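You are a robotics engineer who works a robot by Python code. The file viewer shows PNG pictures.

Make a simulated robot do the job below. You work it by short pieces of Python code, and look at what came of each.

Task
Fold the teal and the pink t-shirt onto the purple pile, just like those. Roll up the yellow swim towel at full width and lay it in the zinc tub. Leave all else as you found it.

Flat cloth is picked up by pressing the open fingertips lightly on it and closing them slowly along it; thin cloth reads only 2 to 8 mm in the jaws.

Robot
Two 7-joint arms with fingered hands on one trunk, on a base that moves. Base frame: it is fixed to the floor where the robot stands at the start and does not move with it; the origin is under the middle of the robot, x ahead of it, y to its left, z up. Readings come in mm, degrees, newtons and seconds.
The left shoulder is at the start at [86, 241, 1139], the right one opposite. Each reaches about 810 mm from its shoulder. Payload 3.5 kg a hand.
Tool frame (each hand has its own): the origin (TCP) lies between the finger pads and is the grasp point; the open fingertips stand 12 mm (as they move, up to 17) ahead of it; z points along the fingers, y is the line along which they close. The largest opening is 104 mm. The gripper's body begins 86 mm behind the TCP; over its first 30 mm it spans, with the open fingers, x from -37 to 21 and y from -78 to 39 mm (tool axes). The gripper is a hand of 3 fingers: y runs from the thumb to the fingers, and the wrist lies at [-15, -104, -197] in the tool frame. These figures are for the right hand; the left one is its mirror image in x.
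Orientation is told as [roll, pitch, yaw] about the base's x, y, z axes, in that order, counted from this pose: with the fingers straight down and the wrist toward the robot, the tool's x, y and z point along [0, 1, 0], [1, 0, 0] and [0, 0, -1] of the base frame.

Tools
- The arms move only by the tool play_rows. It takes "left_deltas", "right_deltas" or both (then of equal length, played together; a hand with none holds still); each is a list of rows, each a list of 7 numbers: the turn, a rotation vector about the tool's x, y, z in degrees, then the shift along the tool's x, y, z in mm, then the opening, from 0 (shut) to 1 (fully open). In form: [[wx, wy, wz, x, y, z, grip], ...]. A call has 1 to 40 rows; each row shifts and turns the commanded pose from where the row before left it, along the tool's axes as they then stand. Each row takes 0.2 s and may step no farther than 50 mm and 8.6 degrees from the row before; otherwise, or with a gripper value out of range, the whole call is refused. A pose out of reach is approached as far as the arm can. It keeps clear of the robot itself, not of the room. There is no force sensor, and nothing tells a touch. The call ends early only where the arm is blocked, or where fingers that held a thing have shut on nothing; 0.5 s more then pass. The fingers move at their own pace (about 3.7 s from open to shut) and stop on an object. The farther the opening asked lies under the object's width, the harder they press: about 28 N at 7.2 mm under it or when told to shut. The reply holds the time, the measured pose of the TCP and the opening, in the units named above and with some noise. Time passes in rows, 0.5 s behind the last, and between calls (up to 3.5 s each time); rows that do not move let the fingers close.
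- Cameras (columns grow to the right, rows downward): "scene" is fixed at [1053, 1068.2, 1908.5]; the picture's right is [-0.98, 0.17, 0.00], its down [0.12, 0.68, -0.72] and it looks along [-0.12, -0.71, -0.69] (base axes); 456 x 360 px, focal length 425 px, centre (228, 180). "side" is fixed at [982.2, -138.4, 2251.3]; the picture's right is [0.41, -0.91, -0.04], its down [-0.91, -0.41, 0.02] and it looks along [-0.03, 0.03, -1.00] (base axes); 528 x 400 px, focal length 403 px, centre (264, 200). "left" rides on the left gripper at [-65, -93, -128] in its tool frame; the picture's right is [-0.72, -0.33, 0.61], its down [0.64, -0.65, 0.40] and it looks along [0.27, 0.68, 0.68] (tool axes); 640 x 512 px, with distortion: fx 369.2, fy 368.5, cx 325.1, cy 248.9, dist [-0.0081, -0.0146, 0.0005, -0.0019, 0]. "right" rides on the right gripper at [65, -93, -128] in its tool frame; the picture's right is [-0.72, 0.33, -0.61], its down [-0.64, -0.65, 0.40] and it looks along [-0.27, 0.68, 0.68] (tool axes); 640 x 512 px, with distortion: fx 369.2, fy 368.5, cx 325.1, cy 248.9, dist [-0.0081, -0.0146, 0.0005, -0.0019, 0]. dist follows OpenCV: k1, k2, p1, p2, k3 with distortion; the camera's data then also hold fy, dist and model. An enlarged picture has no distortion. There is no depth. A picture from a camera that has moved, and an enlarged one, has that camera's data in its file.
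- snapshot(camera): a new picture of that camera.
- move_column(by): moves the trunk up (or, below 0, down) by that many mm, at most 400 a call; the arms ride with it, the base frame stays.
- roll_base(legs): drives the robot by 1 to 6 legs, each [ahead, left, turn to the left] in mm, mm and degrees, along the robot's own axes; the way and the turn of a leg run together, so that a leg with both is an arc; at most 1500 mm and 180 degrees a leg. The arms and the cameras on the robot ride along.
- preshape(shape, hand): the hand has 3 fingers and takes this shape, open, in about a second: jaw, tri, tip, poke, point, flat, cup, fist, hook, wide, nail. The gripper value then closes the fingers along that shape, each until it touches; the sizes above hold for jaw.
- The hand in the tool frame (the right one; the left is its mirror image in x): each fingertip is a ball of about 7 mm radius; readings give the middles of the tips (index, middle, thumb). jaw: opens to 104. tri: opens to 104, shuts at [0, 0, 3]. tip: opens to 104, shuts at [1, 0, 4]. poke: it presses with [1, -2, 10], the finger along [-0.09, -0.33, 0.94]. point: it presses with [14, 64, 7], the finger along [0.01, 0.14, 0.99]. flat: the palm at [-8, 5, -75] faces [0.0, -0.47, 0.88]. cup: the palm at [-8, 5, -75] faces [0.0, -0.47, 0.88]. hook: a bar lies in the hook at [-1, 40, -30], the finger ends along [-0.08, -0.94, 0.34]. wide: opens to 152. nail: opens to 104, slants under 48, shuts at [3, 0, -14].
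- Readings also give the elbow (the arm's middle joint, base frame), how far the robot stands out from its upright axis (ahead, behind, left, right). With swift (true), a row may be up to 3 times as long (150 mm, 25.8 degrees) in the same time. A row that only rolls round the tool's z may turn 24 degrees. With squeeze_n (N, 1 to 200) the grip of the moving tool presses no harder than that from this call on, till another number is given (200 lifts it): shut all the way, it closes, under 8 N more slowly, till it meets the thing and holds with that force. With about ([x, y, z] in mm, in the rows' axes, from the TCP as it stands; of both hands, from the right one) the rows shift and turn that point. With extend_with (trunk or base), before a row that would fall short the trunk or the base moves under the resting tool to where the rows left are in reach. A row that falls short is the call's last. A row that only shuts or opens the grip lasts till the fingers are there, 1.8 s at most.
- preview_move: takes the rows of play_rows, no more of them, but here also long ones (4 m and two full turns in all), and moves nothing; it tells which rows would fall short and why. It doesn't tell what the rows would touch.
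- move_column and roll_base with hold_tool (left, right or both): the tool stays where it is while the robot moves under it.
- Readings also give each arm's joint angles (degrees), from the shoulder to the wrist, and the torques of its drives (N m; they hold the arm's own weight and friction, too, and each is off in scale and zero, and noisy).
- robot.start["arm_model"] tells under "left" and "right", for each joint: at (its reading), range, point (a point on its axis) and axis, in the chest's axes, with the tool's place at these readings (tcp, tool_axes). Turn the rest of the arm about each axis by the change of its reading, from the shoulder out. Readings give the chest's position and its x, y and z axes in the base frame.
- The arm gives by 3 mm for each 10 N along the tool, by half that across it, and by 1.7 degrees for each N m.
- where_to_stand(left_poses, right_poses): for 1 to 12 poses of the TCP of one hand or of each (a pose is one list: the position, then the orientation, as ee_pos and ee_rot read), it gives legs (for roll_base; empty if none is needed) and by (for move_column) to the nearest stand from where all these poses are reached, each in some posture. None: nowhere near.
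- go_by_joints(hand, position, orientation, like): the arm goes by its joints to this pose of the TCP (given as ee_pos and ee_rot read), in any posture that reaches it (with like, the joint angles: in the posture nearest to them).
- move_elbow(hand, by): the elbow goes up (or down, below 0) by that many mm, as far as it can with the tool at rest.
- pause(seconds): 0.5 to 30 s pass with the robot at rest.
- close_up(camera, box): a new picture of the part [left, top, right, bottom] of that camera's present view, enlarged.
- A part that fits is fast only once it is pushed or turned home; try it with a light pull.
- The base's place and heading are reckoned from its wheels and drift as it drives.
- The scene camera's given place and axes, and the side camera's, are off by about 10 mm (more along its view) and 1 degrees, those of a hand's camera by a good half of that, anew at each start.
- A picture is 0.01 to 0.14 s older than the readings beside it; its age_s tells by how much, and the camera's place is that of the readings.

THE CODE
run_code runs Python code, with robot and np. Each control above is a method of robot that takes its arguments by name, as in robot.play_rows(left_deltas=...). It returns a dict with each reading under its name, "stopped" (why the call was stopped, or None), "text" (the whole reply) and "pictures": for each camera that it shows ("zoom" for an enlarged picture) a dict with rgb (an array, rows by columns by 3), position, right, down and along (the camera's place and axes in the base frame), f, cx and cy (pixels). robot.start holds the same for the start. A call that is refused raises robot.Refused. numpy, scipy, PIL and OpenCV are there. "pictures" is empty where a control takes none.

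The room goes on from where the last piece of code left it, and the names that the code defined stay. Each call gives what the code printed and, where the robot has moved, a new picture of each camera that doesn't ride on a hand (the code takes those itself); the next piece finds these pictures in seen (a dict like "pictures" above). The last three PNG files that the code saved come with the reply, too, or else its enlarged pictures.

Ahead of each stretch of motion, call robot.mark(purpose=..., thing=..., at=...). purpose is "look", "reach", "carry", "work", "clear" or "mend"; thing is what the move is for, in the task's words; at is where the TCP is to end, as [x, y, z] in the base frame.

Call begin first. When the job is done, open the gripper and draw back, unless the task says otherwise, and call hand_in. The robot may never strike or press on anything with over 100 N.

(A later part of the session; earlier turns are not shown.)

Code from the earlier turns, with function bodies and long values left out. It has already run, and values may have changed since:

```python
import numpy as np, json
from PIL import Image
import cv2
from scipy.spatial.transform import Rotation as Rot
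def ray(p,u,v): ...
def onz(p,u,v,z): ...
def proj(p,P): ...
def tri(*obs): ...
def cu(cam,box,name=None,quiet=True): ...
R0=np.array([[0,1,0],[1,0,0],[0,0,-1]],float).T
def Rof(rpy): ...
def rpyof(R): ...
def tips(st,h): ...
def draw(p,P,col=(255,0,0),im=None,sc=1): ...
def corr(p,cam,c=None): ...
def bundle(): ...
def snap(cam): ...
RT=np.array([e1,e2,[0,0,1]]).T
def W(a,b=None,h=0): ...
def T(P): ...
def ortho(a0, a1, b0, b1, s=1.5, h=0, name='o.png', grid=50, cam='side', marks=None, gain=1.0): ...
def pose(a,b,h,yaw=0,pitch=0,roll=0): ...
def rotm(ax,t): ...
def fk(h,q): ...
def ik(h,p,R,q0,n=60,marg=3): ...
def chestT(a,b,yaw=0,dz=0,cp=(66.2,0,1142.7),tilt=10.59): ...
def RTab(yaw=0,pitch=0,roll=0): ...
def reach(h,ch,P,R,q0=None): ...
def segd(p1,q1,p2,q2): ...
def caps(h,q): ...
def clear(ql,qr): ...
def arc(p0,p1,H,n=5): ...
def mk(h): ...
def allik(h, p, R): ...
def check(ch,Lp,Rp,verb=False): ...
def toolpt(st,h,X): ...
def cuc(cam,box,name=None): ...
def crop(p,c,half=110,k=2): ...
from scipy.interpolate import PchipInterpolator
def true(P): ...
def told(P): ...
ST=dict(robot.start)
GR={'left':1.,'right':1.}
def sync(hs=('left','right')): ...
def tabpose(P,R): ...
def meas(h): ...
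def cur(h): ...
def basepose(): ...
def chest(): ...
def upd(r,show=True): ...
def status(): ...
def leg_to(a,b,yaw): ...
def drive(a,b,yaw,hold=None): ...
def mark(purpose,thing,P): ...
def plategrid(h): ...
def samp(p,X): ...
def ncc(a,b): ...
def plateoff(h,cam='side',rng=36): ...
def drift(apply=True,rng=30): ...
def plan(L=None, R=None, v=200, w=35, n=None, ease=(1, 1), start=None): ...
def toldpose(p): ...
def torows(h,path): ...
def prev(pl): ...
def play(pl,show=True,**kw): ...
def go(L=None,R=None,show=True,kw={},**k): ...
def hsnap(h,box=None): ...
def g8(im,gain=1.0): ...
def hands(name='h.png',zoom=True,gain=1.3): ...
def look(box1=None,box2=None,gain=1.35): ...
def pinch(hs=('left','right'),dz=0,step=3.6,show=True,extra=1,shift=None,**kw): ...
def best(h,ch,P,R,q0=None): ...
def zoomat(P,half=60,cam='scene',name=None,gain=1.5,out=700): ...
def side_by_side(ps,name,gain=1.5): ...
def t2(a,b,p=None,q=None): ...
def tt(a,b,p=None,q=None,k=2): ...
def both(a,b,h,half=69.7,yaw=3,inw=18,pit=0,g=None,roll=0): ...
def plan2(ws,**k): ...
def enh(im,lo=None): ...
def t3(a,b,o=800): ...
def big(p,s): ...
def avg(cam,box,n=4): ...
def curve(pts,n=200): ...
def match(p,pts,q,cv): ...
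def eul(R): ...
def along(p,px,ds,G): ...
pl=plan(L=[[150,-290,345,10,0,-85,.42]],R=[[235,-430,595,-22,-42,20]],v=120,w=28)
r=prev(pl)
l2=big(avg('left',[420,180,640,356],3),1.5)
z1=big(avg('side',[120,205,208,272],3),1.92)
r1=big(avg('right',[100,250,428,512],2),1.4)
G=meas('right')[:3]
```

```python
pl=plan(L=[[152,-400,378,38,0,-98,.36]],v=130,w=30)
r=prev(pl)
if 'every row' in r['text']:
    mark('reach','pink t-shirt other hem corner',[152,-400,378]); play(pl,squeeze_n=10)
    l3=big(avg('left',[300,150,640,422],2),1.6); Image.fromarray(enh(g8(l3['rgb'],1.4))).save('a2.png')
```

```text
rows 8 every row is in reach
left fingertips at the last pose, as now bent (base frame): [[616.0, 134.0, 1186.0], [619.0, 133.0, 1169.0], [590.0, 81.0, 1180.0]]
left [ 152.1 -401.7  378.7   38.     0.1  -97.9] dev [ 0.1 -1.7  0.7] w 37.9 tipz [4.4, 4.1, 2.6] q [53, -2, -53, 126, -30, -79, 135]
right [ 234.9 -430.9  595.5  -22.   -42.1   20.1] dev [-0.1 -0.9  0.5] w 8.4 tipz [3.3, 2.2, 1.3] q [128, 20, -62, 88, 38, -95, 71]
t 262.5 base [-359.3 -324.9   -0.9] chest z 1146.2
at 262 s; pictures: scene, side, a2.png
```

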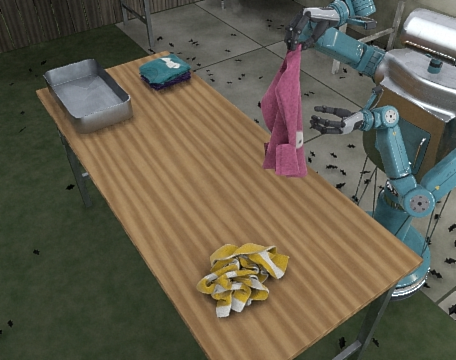

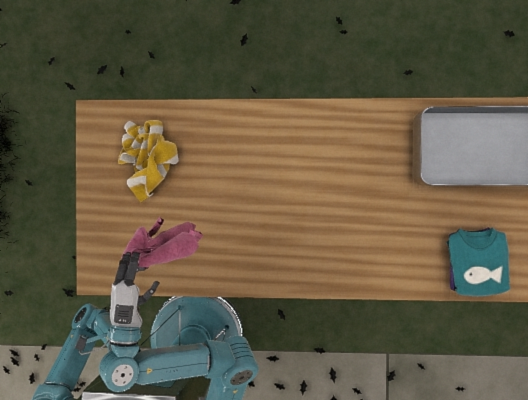

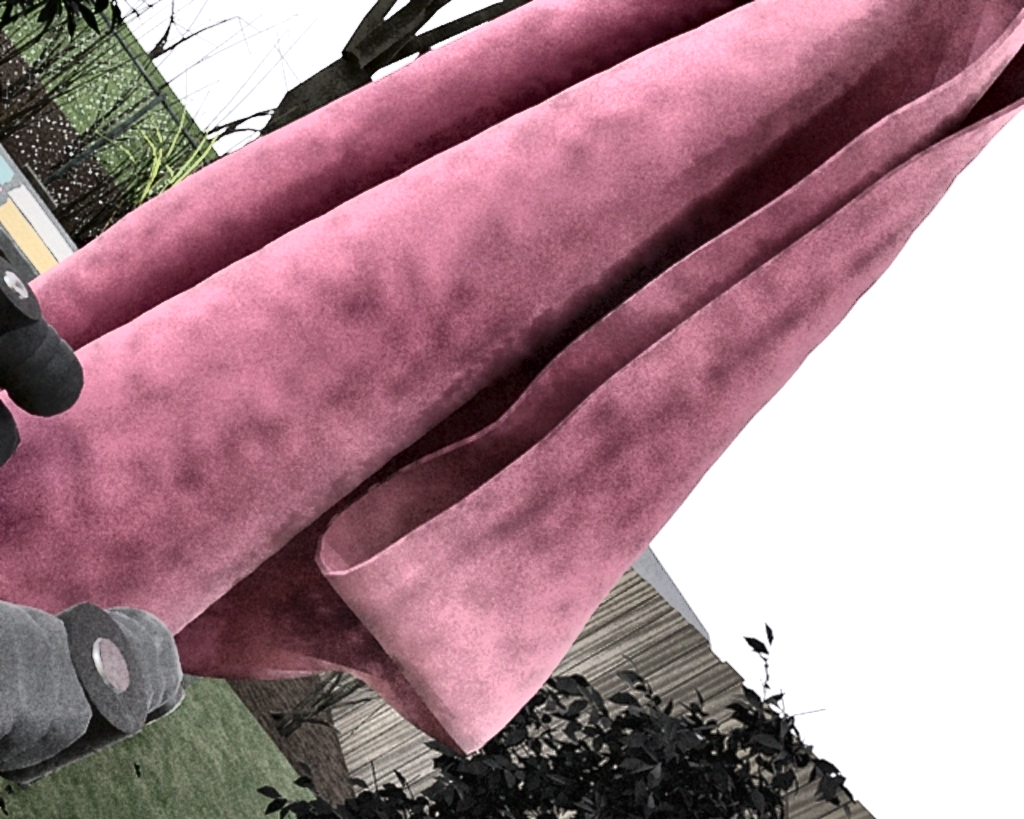

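```python
for a,b in (((376,530),(327,574)),((353,492),(317,548)),((400,527),(345,573)),((478,610),(470,752)),((570,345),(500,418))):
    X,r_=tri((l2,*a),(l3,*b)); print(a,b,T(X).round(),r_)
print('outer'); match(l3,[(400,543),(470,495),(550,430),(650,345)],l2,[(400,527),(470,480),(540,440),(610,360),(700,262),(830,150)])
print('inner'); match(l3,[(340,515),(400,472),(470,438),(560,355)],l2,[(353,492),(380,450),(450,395),(520,372),(572,340),(620,275),(700,190)])
for px in ((175,635),(320,518),(450,410)):
    o,d=ray(l3,*px); print(px,[T(o+d*t).round().tolist() for t in (230,250,270)])
print(T(l3['position']))
z2=big(avg('scene',[255,90,335,153],2),2); Image.fromarray(enh(g8(z2['rgb'],1.3))).save('a1.png')
```

```text
(376, 530) (327, 574) [ 211. -465.  399.] [0.1, 0.1]
(353, 492) (317, 548) [ 218. -462.  400.] [0.4, 0.4]
(400, 527) (345, 573) [ 209. -466.  403.] [0.0, 0.0]
(478, 610) (470, 752) [ 221. -525.  399.] [0.6, 0.6]
(570, 345) (500, 418) [ 211. -456.  446.] [1.2, 1.2]
outer
(400, 543) [462. 485.] [ 209. -466.  416.] 0.2
(470, 495) [551. 427.] [ 206. -464.  434.] 0.0
(550, 430) [636. 332.] [ 211. -464.  454.] 0.2
(650, 345) [753. 216.] [ 213. -461.  480.] 0.2
inner
(340, 515) [375. 458.] [ 219. -459.  408.] 0.2
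(400, 472) [445. 399.] [ 219. -458.  424.] 0.2
(470, 438) [541. 359.] [ 213. -457.  440.] 0.2
(560, 355) [646. 247.] [ 216. -454.  465.] 0.0
(175, 635) [[195.0, -450.0, 369.0], [212.0, -458.0, 364.0], [229.0, -467.0, 359.0]]
(320, 518) [[203.0, -449.0, 406.0], [221.0, -457.0, 404.0], [239.0, -466.0, 402.0]]
(450, 410) [[205.0, -446.0, 440.0], [223.0, -454.0, 441.0], [242.0, -462.0, 442.0]]
[  -5.2 -353.1  429.6]
at 262 s; pictures: a1.png
```

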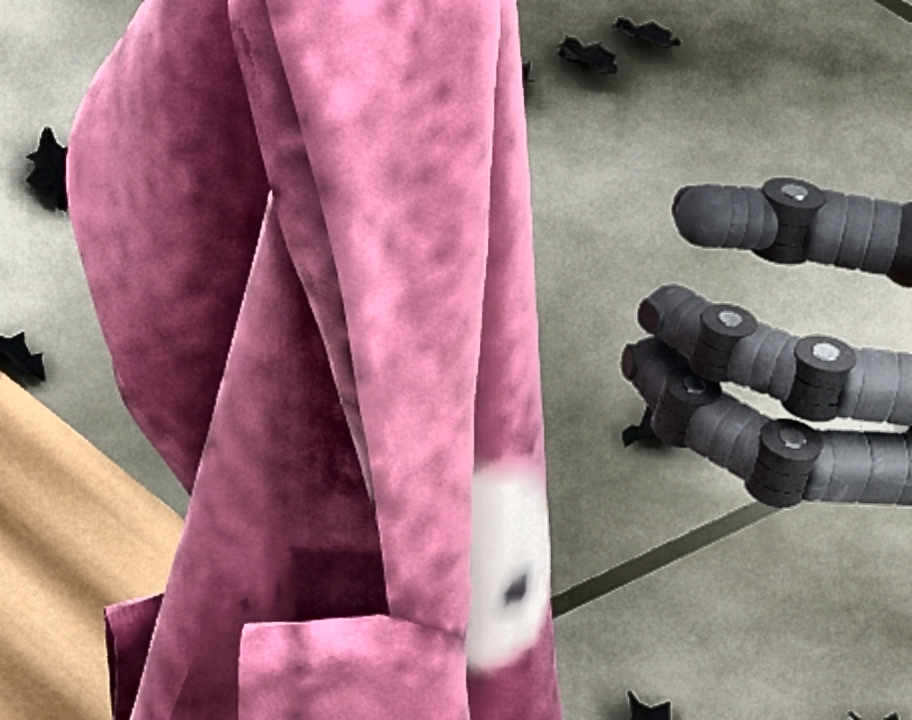

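```python
def ori(az,el,phi):
    az,el,phi=np.radians([az,el,phi]); z=np.array([np.cos(el)*np.cos(az),np.cos(el)*np.sin(az),np.sin(el)])
    l=np.array([-np.sin(az),np.cos(az),0]); u=np.cross(z,l); y=np.cos(phi)*l-np.sin(phi)*u; x=np.cross(y,z)
    return RT@np.c_[x,y,z]
ch=chest(); q0=np.array(ST['left_joint angles'])
for az,el,phi in [(-52,8,0),(-30,10,0),(-30,15,30),(-30,20,45),(-30,20,60),(-40,30,45),(-40,30,60),(-20,30,60),(-45,45,30),(-50,50,20),(-60,50,10),(-20,20,-90),(-30,25,-70),(-30,35,-90)]:
    R=ori(az,el,phi); q,mg,sh=best('left',ch,np.array([212,-483,410.]),R,q0); print((az,el,phi),eul(R),np.round(q),round(mg),round(sh))
```

```text
(-52, 8, 0) [ 38.   0. -98.] [ 78.  -6. -64. 100. -21. -79. 156.] 16 0
(-30, 10, 0) [  60.    0. -100.] [  84.  -18.  -72.   83.  -31. -100.  164.] 5 0
(-30, 15, 30) [  51.5   28.9 -107.2] [ 113.  -13.  -91.   86.   18. -101. -143.] 10 0
(-30, 20, 45) [  41.1   41.6 -117.2] [ 111.  -10.  -88.   89.   18.  -96. -131.] 13 0
(-30, 20, 60) [  29.4   54.5 -126.1] [ 111.   -7.  -85.   92.   23.  -89. -122.] 16 0
(-40, 30, 45) [  23.4   37.8 -129.2] [ 101.   -4.  -86.   96.   -0.  -86. -131.] 19 0
(-40, 30, 60) [   9.1   48.6 -139.1] [  92.   -2.  -75.  100.    1.  -79. -133.] 21 0
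(-20, 30, 60) [  29.1   48.6 -139.1] [ 107.  -14.  -88.   85.   10.  -97. -116.] 9 0
(-45, 45, 30) [  22.8   20.7 -139.1] [  88.   -7.  -86.   88.  -32.  -82. -133.] 16 0
(-50, 50, 20) [  24.4   12.7 -141.7] [  85.   -8.  -87.   82.  -44.  -80. -131.] 15 0
(-60, 50, 10) [  22.3    6.4 -140.4] [  81.   -5.  -84.   82.  -53.  -72. -132.] 18 0
(-20, 20, -90) [ 160.  -70. -180.] [ 81.  -5. -85.  77. -81. -73. 113.] 18 0
(-30, 25, -70) [ 109.3  -58.4 -143.7] [ 82.  -9. -88.  70. -78. -82. 142.] 14 0
(-30, 35, -90) [150. -55. 180.] [ 82. -10. -88.  57. -97. -82. 142.] 13 0
at 262 s; pictures: none, as the robot has not moved
```

```python
import warnings; warnings.filterwarnings('ignore')
def eulx(R): return Rot.from_matrix(RT.T@R@R0.T).as_euler('xyz',degrees=True)[::-1]
def planR(L=None,R=None,v=200,w=35,ease=(1,1)):
    WP={};RS={}
    for h,wp in (('left',L),('right',R)):
        if wp is None: continue
        pts=[np.r_[cur(h),GR[h]]]
        for p in wp:
            p=list(p)+[None]*(7-len(p)); pts.append(np.array([l if x is None else x for x,l in zip(p,pts[-1])],float))
        WP[h]=np.array(pts); RS[h]=Rot.from_matrix([RTab(*p[3:6]) for p in pts])
    K=len(next(iter(WP.values()))); dt=np.zeros(K-1)
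    for h,p in WP.items():
        assert len(p)==K
        for i in range(K-1): dt[i]=max(dt[i],np.linalg.norm(p[i+1,:3]-p[i,:3])/v,np.degrees((RS[h][i].inv()*RS[h][i+1]).magnitude())/w,abs(p[i+1,6]-p[i,6])*3.7,.02)
    tt=np.r_[0,np.cumsum(dt)]; N=max(2,int(np.ceil(tt[-1]/.2))+sum(ease))
    while True:
        k=np.arange(N)+.5; sp=np.ones(N)
        if ease[0]: sp=np.minimum(sp,(k+.3)/2.2)
        if ease[1]: sp=np.minimum(sp,(N-k+.3)/2.5)
        s_=np.cumsum(sp)/sp.sum()*tt[-1]; out={}
        for h,p in WP.items():
            m=RS[h].mean(); q=p.copy(); q[:,3:6]=(m.inv()*RS[h]).as_rotvec(); o=PchipInterpolator(tt,q)(s_)
            o[:,3:6]=[eulx(x) for x in (m*Rot.from_rotvec(o[:,3:6])).as_matrix()]; out[h]=o
        if all(max(np.linalg.norm(r[3:6]) for r in torows(h,o))<49 and max(np.linalg.norm(r[:3]) for r in torows(h,o))<8.5 for h,o in out.items()): return out
        N+=1
Rg=ori(-22,33,-78); e=eulx(Rg); zg=(RT.T@Rg)[:,2]; Pg=np.array([211,-483,414.])
print(e,(RT.T@Rg).round(2))
for P in (Pg-40*zg,Pg):
    q,mg,sh=best('left',ch,P,Rg,q0); print(P,np.round(q),mg,sh)
pl=planR(L=[[*(Pg-38*zg),*e,.3]],v=130,w=40); r=prev(pl)
pl2=planR(L=[[*(Pg-38*zg),*e,.3],[*Pg,*e,.3]],v=130,w=40); r=prev(pl2); print([k for k in r])
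print({k:ST[k] for k in ST if 'elbow' in k}, T(true(ST['left_elbow'])) if 'left_elbow' in ST else None)
```

```text
[ 136.7  -55.1 -162.2] [[ 0.5 -0.4  0.8]
 [ 0.9  0.4 -0.3]
 [-0.2  0.8  0.5]]
[ 179.9 -470.4  392.2] [ 78. -10. -90.  68. -91. -89. 132.] 13.298770856106993 0
[ 211. -483.  414.] [ 80. -15. -86.  56. -90. -86. 139.] 8.46161562445031 0
rows 14 every row is in reach
left fingertips at the last pose, as now bent (base frame): [[647.0, 57.0, 1219.0], [648.0, 74.0, 1216.0], [675.0, 54.0, 1174.0]]
rows 24 every row is in reach
left fingertips at the last pose, as now bent (base frame): [[679.0, 59.0, 1240.0], [680.0, 76.0, 1237.0], [707.0, 56.0, 1195.0]]
['stopped', 'text', 'every row is in reach', 'left fingertips at the last pose, as now bent (base frame)', 'pictures']
{'left_elbow': [293.0, 272.0, 933.0], 'right_elbow': [546.0, -192.0, 1290.0]} [ -55.6 -122.7  132. ]
at 262 s; pictures: scene, side
```

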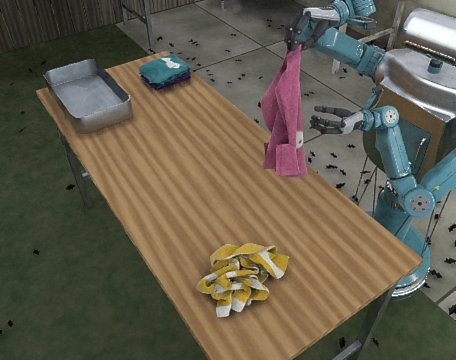

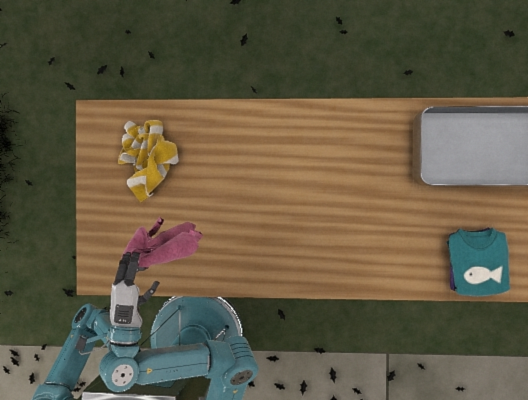

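```python
mark('reach','pink t-shirt other hem corner',Pg); play(pl,squeeze_n=10)
print('elbow',T(true(ST['left_elbow'])))
l4=big(avg('left',[190,190,490,430],2),1.6); im=enh(g8(l4['rgb'],1.4)).copy()
yg=(RT.T@Rg)[:,1]
for P,c in ((Pg,(0,255,0)),(Pg-22*yg+3*zg,(0,255,255)),(Pg+22*yg+4*zg,(255,255,0)),([211,-465,399],(0,0,255)),([221,-525,399],(0,0,255))):
    u,v=proj(l4,W(np.array(P,float)))[0]; cv2.circle(im,(int(u),int(v)),5,c,-1)
Image.fromarray(im).save('a2.png')
```

```text
left [ 182.1 -472.7  393.2  136.7  -55.1 -162.5] dev [ 0.6 -1.6 -0.1] w 31.5 tipz [3.5, 3.8, 2.9] q [80, -10, -93, 66, -87, -92, 133]
right [ 235.3 -430.9  595.1  -22.   -42.1   20.1] dev [ 0.3 -0.9  0.1] w 8.4 tipz [3.3, 2.2, 1.3] q [128, 20, -62, 88, 38, -95, 71]
t 265.6 base [-359.2 -325.    -0.9] chest z 1147.1
elbow [  -0.1 -173.6  241. ]
at 266 s; pictures: scene, side, a2.png
```

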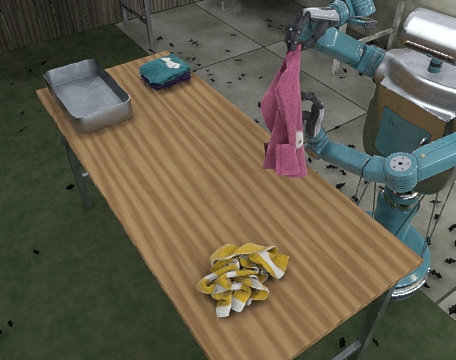

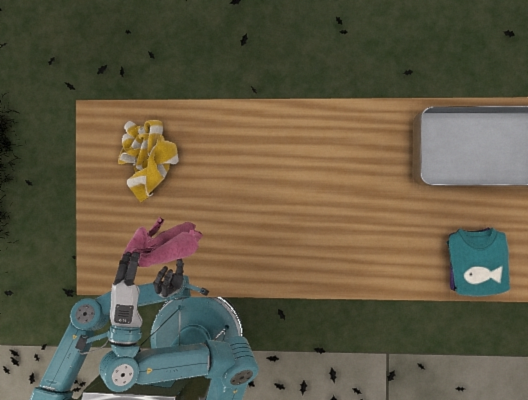

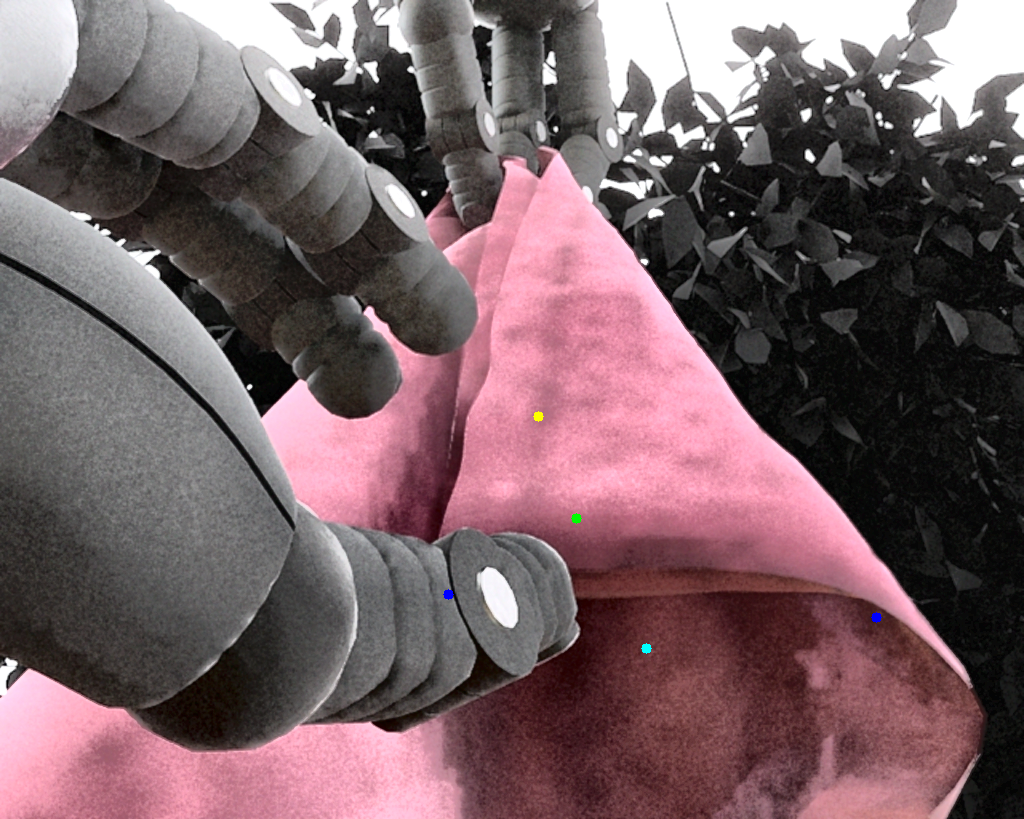

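```python
play(planR(L=[[*(Pg+[1,1,0]),*e,.3]],v=90),show=False,squeeze_n=10)
pinch(('left',),shift={'left':[2,0,7]},extra=1,squeeze_n=10)
l4=big(avg('left',[190,190,490,430],2),1.6); Image.fromarray(enh(g8(l4['rgb'],1.4))).save('a2.png')
```

```text
left [ 214.3 -483.5  421.1  136.5  -55.2 -162.3] dev [ 0.3 -1.5  0.1] w 9.2 tipz [3.4, 1.8, 0.9] q [84, -15, -90, 56, -86, -88, 139]
right [ 235.1 -431.   595.3  -22.   -42.1   20.1] dev [ 0.1 -1.   0.3] w 8.4 tipz [3.3, 2.2, 1.3] q [128, 20, -62, 88, 38, -95, 71]
t 270.4 base [-359.2 -325.    -0.9] chest z 1147.1
at 271 s; pictures: scene, side, a2.png
```

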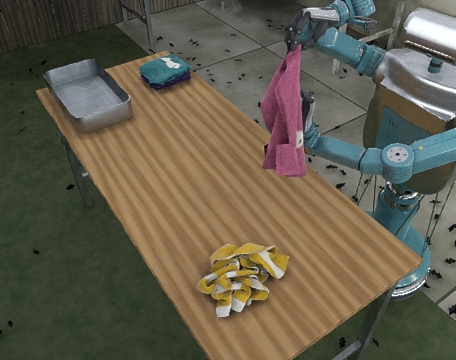

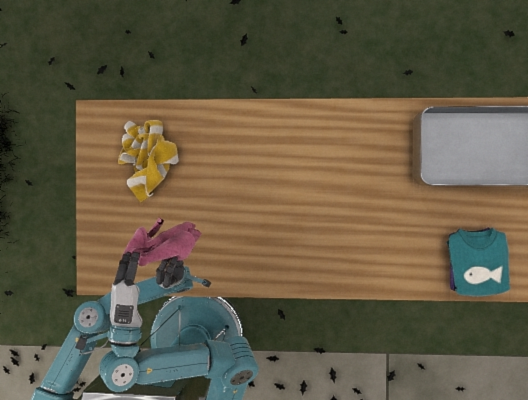

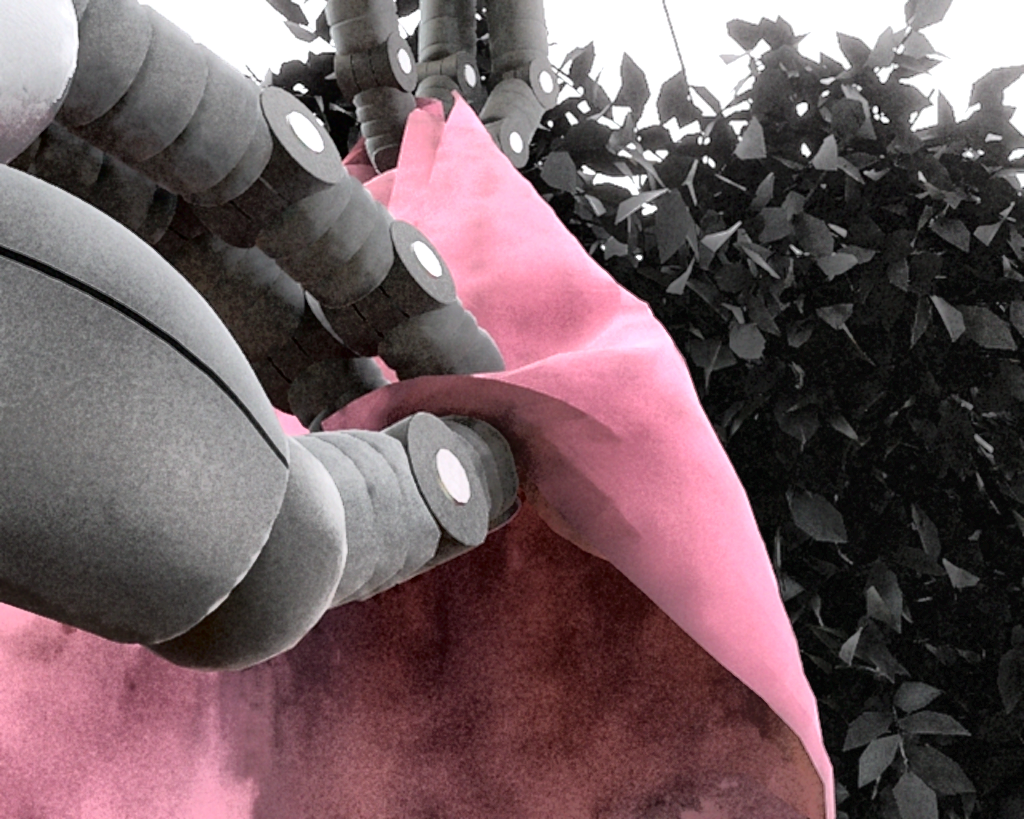

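```python
e1=eulx(ori(-28,10,-85)); e2=eulx(ori(-40,-18,-88))
Lw=[[155,-430,440,*e1],[165,-365,505,*e2],[232,-335,575,-52,-45,0]]
Rw=[[235,-455,590,-18,-42,18],[235,-492,586,-12,-41,14],[232,-515,580,-8,-40,10]]
print(check(chest(),[np.array(x,float) for x in Lw],[np.array(x,float) for x in Rw],True))
pl=planR(L=Lw,R=Rw,v=130,w=38); r=prev(pl)
print(np.linalg.norm(pl['left'][:,:3]-pl['right'][:,:3],axis=1).round())
```

```text
[ 75.   8. -74. 111. -64. -64.  96.] 31 0 [118.  19. -47.  92.  30. -99.  59.] 16 0 clr 126
[ 70.   0. -27. 123.  15. -63.  25.] 23 0 [114.  22. -40.  93.  33. -98.  49.] 17 0 clr 97
[101.  -5.  -7.  76.  48. -85.  -5.] 18 0 [112.  24. -36.  94.  34. -99.  42.] 16 0 clr 130
(0, 16, 97, 76, 122)
rows 14 every row is in reach
left fingertips at the last pose, as now bent (base frame): [[650.0, 193.0, 1381.0], [657.0, 209.0, 1382.0], [642.0, 203.0, 1372.0]]
right fingertips at the last pose, as now bent (base frame): [[728.0, 49.0, 1386.0], [735.0, 34.0, 1385.0], [719.0, 40.0, 1377.0]]
[181. 178. 175. 173. 168. 164. 163. 164. 167. 169. 171. 174. 178. 180.]
at 271 s; pictures: scene, side
```

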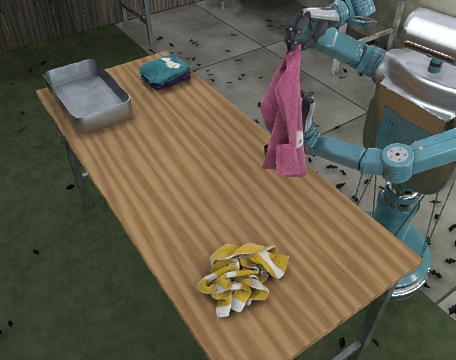

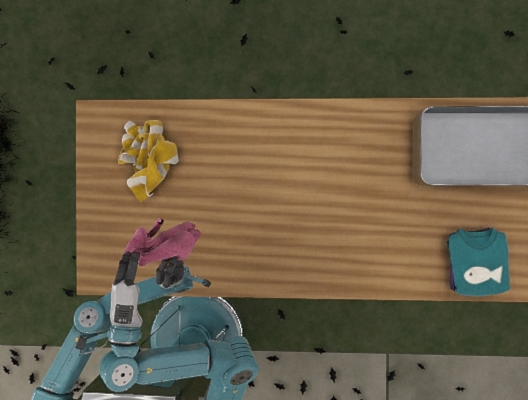

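```python
mark('work','pink t-shirt: spread it by the hem',[232,-335,575]); play(pl,squeeze_n=10)
z1=big(avg('side',[70,200,220,313],1),1.7); z2=big(avg('scene',[215,25,385,195],1),2)
side_by_side([z1,z2],'a1.png',1.3)
ps=hands('a2.png',zoom=False)
```

```text
left [ 233.  -337.5  576.4  -52.1  -44.7    0.1] dev [ 1.  -2.5  1.4] w 5.7 tipz [3.8, 3.4, 0.9] q [134, 28, -82, 75, 108, -37, 7]
right [ 232.5 -515.1  580.3   -8.1  -40.    10.2] dev [ 0.5 -0.1  0.3] w 8.3 tipz [3.3, 2.2, 1.5] q [125, 35, -58, 93, 49, -88, 55]
t 273.9 base [-359.3 -324.9   -0.9] chest z 1146.6
at 276 s; pictures: scene, side, a1.png, a2.png
```

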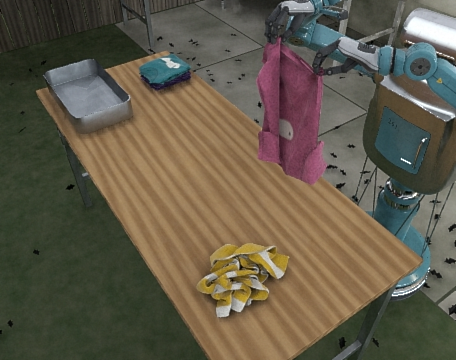

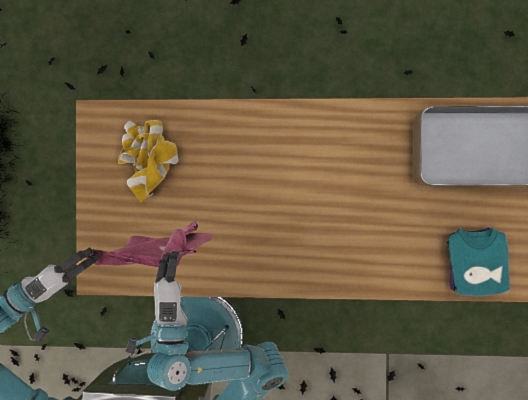

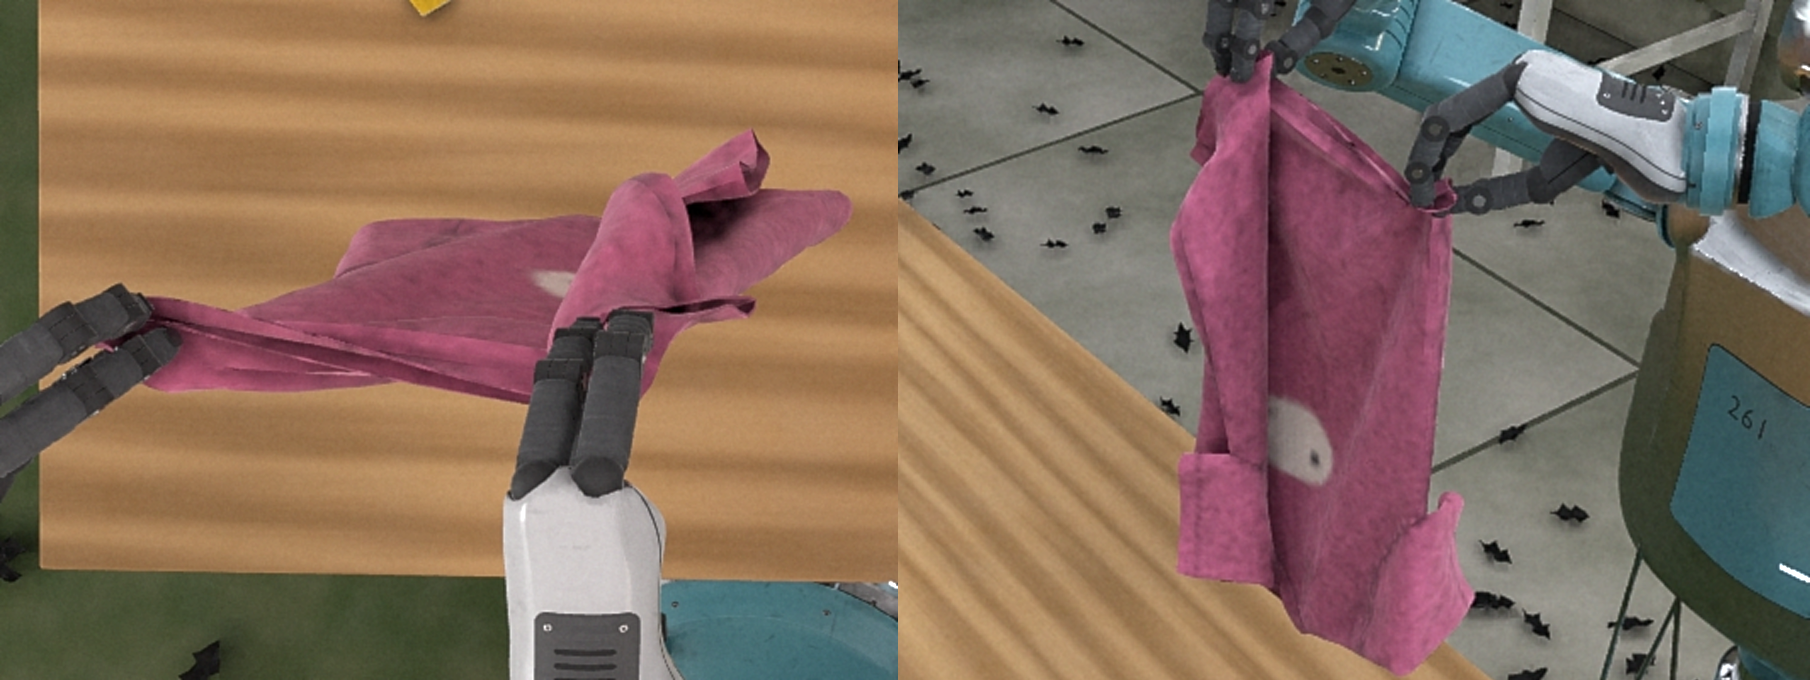

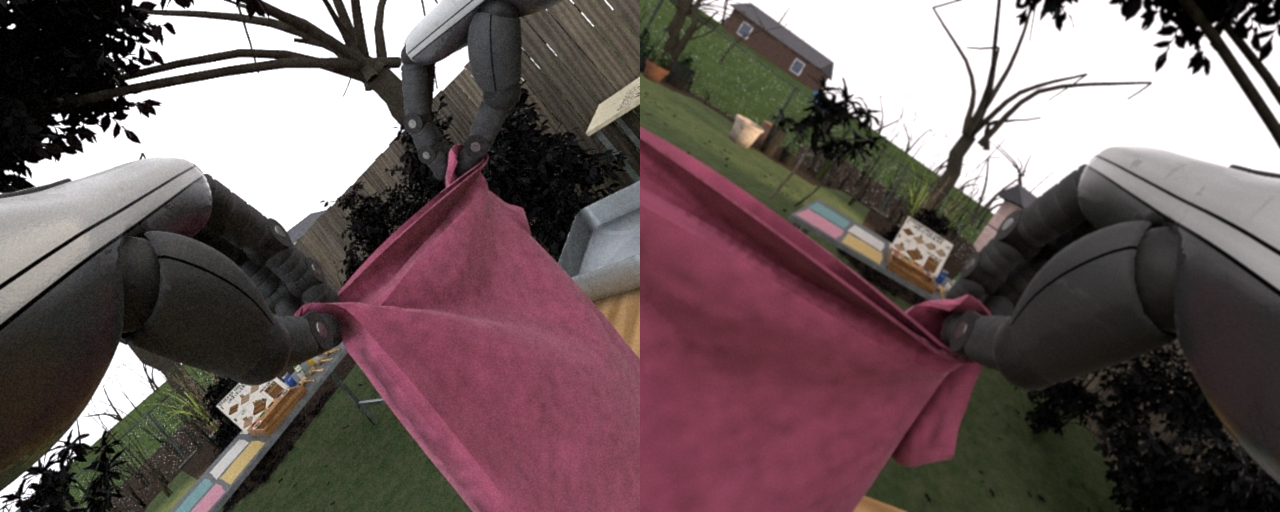

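```python
Lw=[[228,-335,615,-52,-50,0],[222,-335,645,-50,-56,0],[222,-335,645,-50,-56,0],[222,-335,645,-50,-56,0]]
Rw=[[185,-470,530,0,-50,10,0],[160,-405,495,8,-60,8,0],[152,-407,492,8,-62,8,.22],[110,-410,370,12,-72,0,.32]]
print(check(chest(),[np.array(x[:6],float) for x in Lw],[np.array(x[:6],float) for x in Rw],True))
pl=planR(L=Lw,R=Rw,v=130,w=38); r=prev(pl)
print(np.linalg.norm(pl['left'][:,:3]-pl['right'][:,:3],axis=1).round(), pl['right'][:,6].round(2))
```

```text
[105.  -4.  -6.  73.  49. -80.  -4.] 19 0 [ 98.  26. -32. 119.  29. -98.  48.] 17 0 clr 116
[106.  -5.  -6.  76.  46. -76.  -2.] 18 0 [ 76.  -1. -21. 131.   3. -97.  24.] 18 0 clr 125
[106.  -5.  -6.  76.  46. -76.  -2.] 18 0 [ 74.  -0. -22. 134.   2. -96.  24.] 19 0 clr 132
[106.  -5.  -6.  76.  46. -76.  -2.] 18 0 [ 68.  33. -63. 150. -27. -87.  63.] 28 33 clr 192
(33, 17, 116, 73, 150)
rows 18 right hand would fall short: row 15, 16, 17, 18 (row 15: joint 4 at its end (1 is at the shoulder); short by 7.0 mm and 1.0 degrees; the last pose is in reach with the trunk moved by 100.0 mm; with extend_with the robot looks for a place from which the rows are in reach)
left fingertips at the last pose, as now bent (base frame): [[641.0, 189.0, 1451.0], [647.0, 205.0, 1452.0], [634.0, 199.0, 1441.0]]
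right fingertips at the last pose, as now bent (base frame): [[568.0, 91.0, 1179.0], [578.0, 77.0, 1180.0], [566.0, 83.0, 1166.0]]
[176. 170. 166. 165. 165. 169. 175. 178. 179. 180. 182. 184. 194. 213. 239. 270. 295. 306.] [0.  0.  0.  0.  0.  0.  0.  0.  0.1 0.1 0.2 0.2 0.2 0.3 0.3 0.3 0.3 0.3]
at 276 s; pictures: scene, side
```

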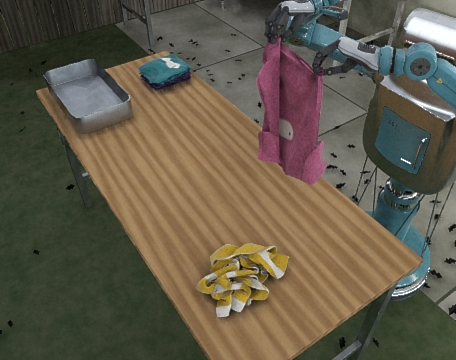

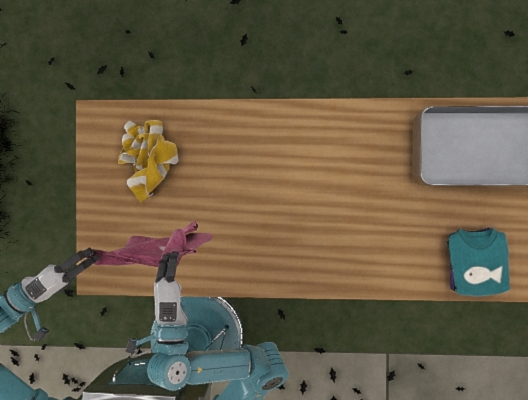

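```python
Lw=[[240,-330,615,-52,-50,0],[248,-325,645,-50,-56,0],[248,-325,645,-50,-56,0],[248,-325,645,-50,-56,0]]
Rw=[[205,-470,530,3,-50,10,0],[190,-402,497,12,-60,8,0],[182,-405,494,14,-62,8,.22],[160,-450,365,32,-72,0,.32]]
print(check(chest(),[np.array(x[:6],float) for x in Lw],[np.array(x[:6],float) for x in Rw],True))
pl=planR(L=Lw,R=Rw,v=130,w=38); r=prev(pl)
print(np.linalg.norm(pl['left'][:,:3]-pl['right'][:,:3],axis=1).round(), pl['right'][:,6].round(2))
if 'every row' in r['text']:
    mark('reach','pink t-shirt true hem corner',[160,-450,365]); play(pl,squeeze_n=10)
```

```text
[106.  -7.  -1.  70.  46. -81.  -9.] 16 0 [  89.   10.  -16.  115.   19. -100.   27.] 15 0 clr 119
[107.  -6.  -1.  69.  45. -75.  -9.] 17 0 [ 74.  -2. -16. 125.   8. -88.  19.] 21 0 clr 125
[107.  -6.  -1.  69.  45. -75.  -9.] 17 0 [ 70.  -5. -13. 128.   9. -87.  14.] 18 0 clr 133
[107.  -6.  -1.  69.  45. -75.  -9.] 17 0 [ 55.  57. -43. 138. -13. -35.  80.] 80 0 clr 270
(0, 15, 118, 68, 138)
rows 18 every row is in reach
left fingertips at the last pose, as now bent (base frame): [[660.0, 210.0, 1451.0], [666.0, 225.0, 1452.0], [653.0, 219.0, 1441.0]]
right fingertips at the last pose, as now bent (base frame): [[627.0, 76.0, 1175.0], [641.0, 66.0, 1175.0], [628.0, 68.0, 1161.0]]
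[176. 171. 168. 168. 168. 172. 177. 178. 179. 181. 182. 187. 200. 222. 249. 282. 307. 319.] [0.  0.  0.  0.  0.  0.  0.  0.  0.1 0.1 0.2 0.2 0.3 0.3 0.3 0.3 0.3 0.3]
left [ 248.9 -327.4  645.6  -50.   -55.8   -0.1] dev [ 0.9 -2.4  0.6] w 3.8 tipz [4.4, 2.7, 2.3] q [135, 26, -79, 68, 108, -31, 4]
right [ 160.3 -450.4  365.4   31.6  -71.8    0.4] dev [ 0.3 -0.4  0.4] w 32.1 tipz [3.6, 3.7, 3.2] q [67, 62, -56, 138, -21, -37, 92]
t 279.9 base [-359.2 -325.    -0.9] chest z 1146.3
at 280 s; pictures: scene, side
```

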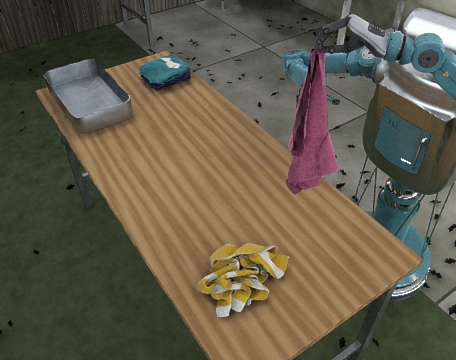

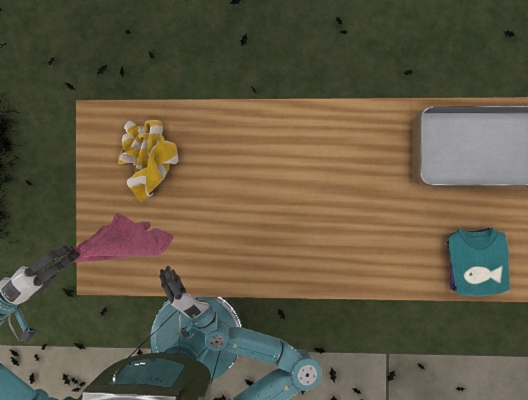

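```python
z1=big(avg('side',[50,190,190,296],2),1.7); z2=big(avg('scene',[235,35,405,205],2),2)
Image.fromarray(np.hstack([enh(g8(z1['rgb'],1.3)),enh(g8(z2['rgb'][:680],1.3))])).save('a1.png'); print(z1['rgb'].shape)
r1=big(avg('right',[0,0,640,512],2),1.6); Image.fromarray(enh(g8(r1['rgb'],1.4))).save('a2.png')
```

```text
(680, 898, 3)
at 282 s; pictures: a1.png, a2.png
```

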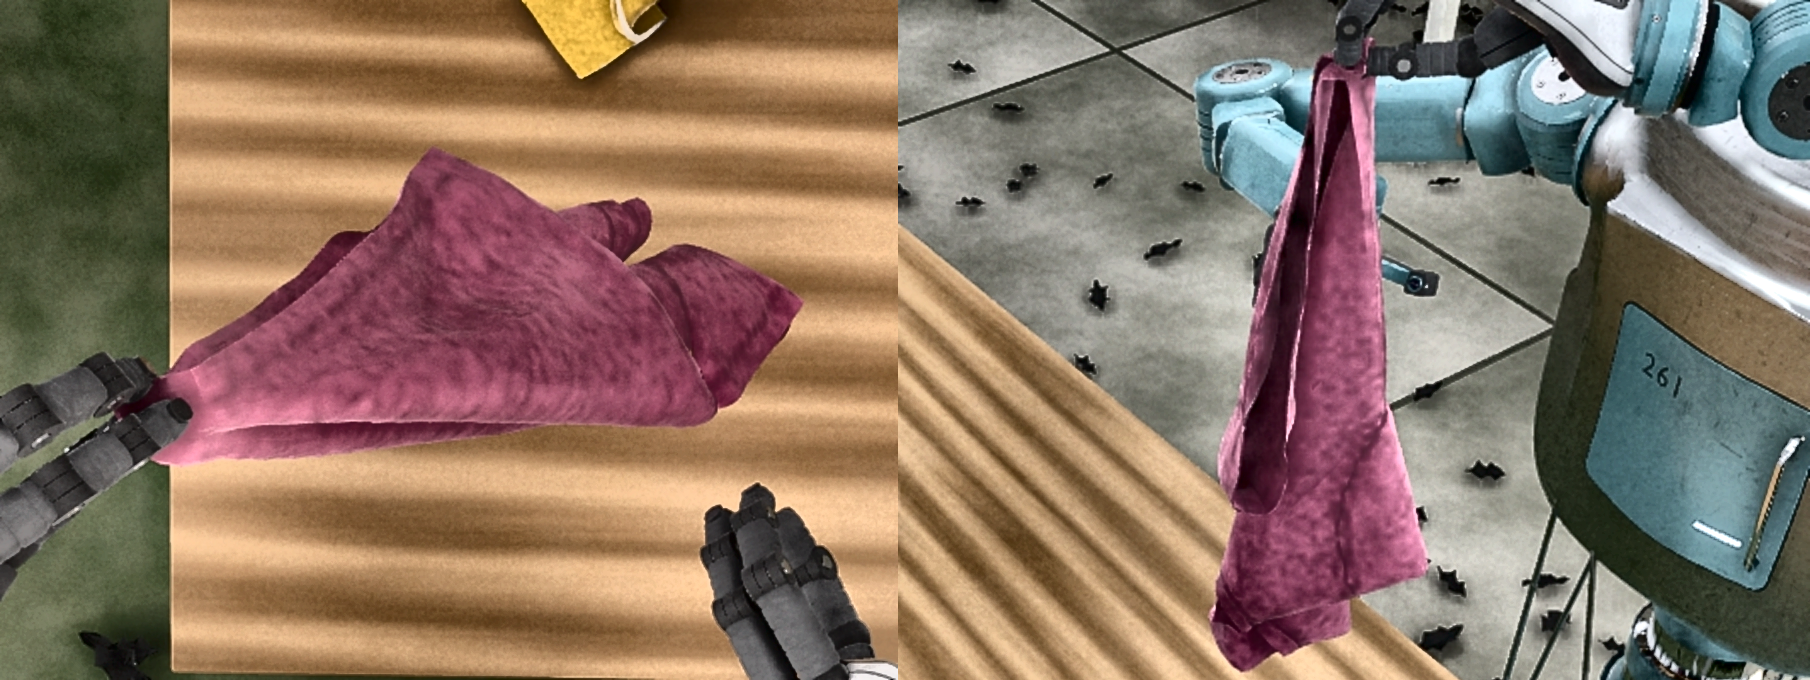

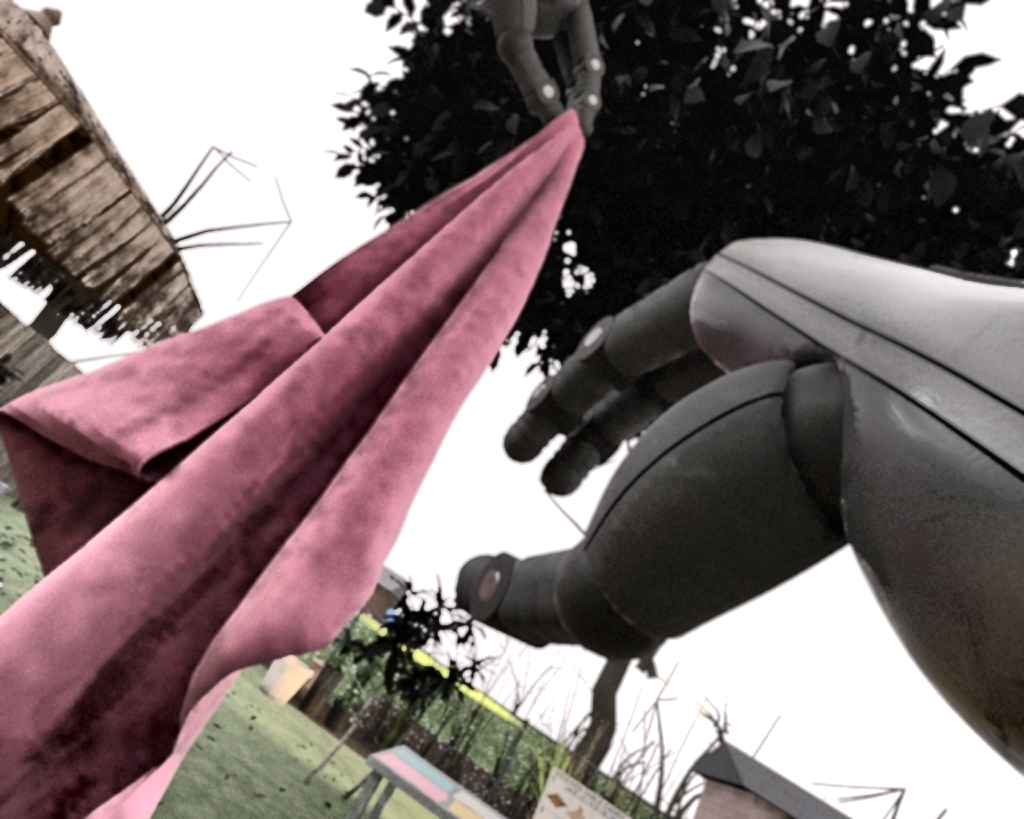

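```python
z1=big(avg('side',[90,195,178,262],3),1.8); z2=big(avg('scene',[262,122,338,182],3),2)
Image.fromarray(np.hstack([enh(g8(z1['rgb'],1.3)),enh(g8(z2['rgb'],1.3))])).save('a1.png'); print(z1['rgb'].shape)
l4=big(avg('left',[220,220,440,396],2),1.4); Image.fromarray(enh(g8(l4['rgb'],1.4))).save('a2.png')
```

```text
(720, 950, 3)
at 282 s; pictures: a1.png, a2.png
```

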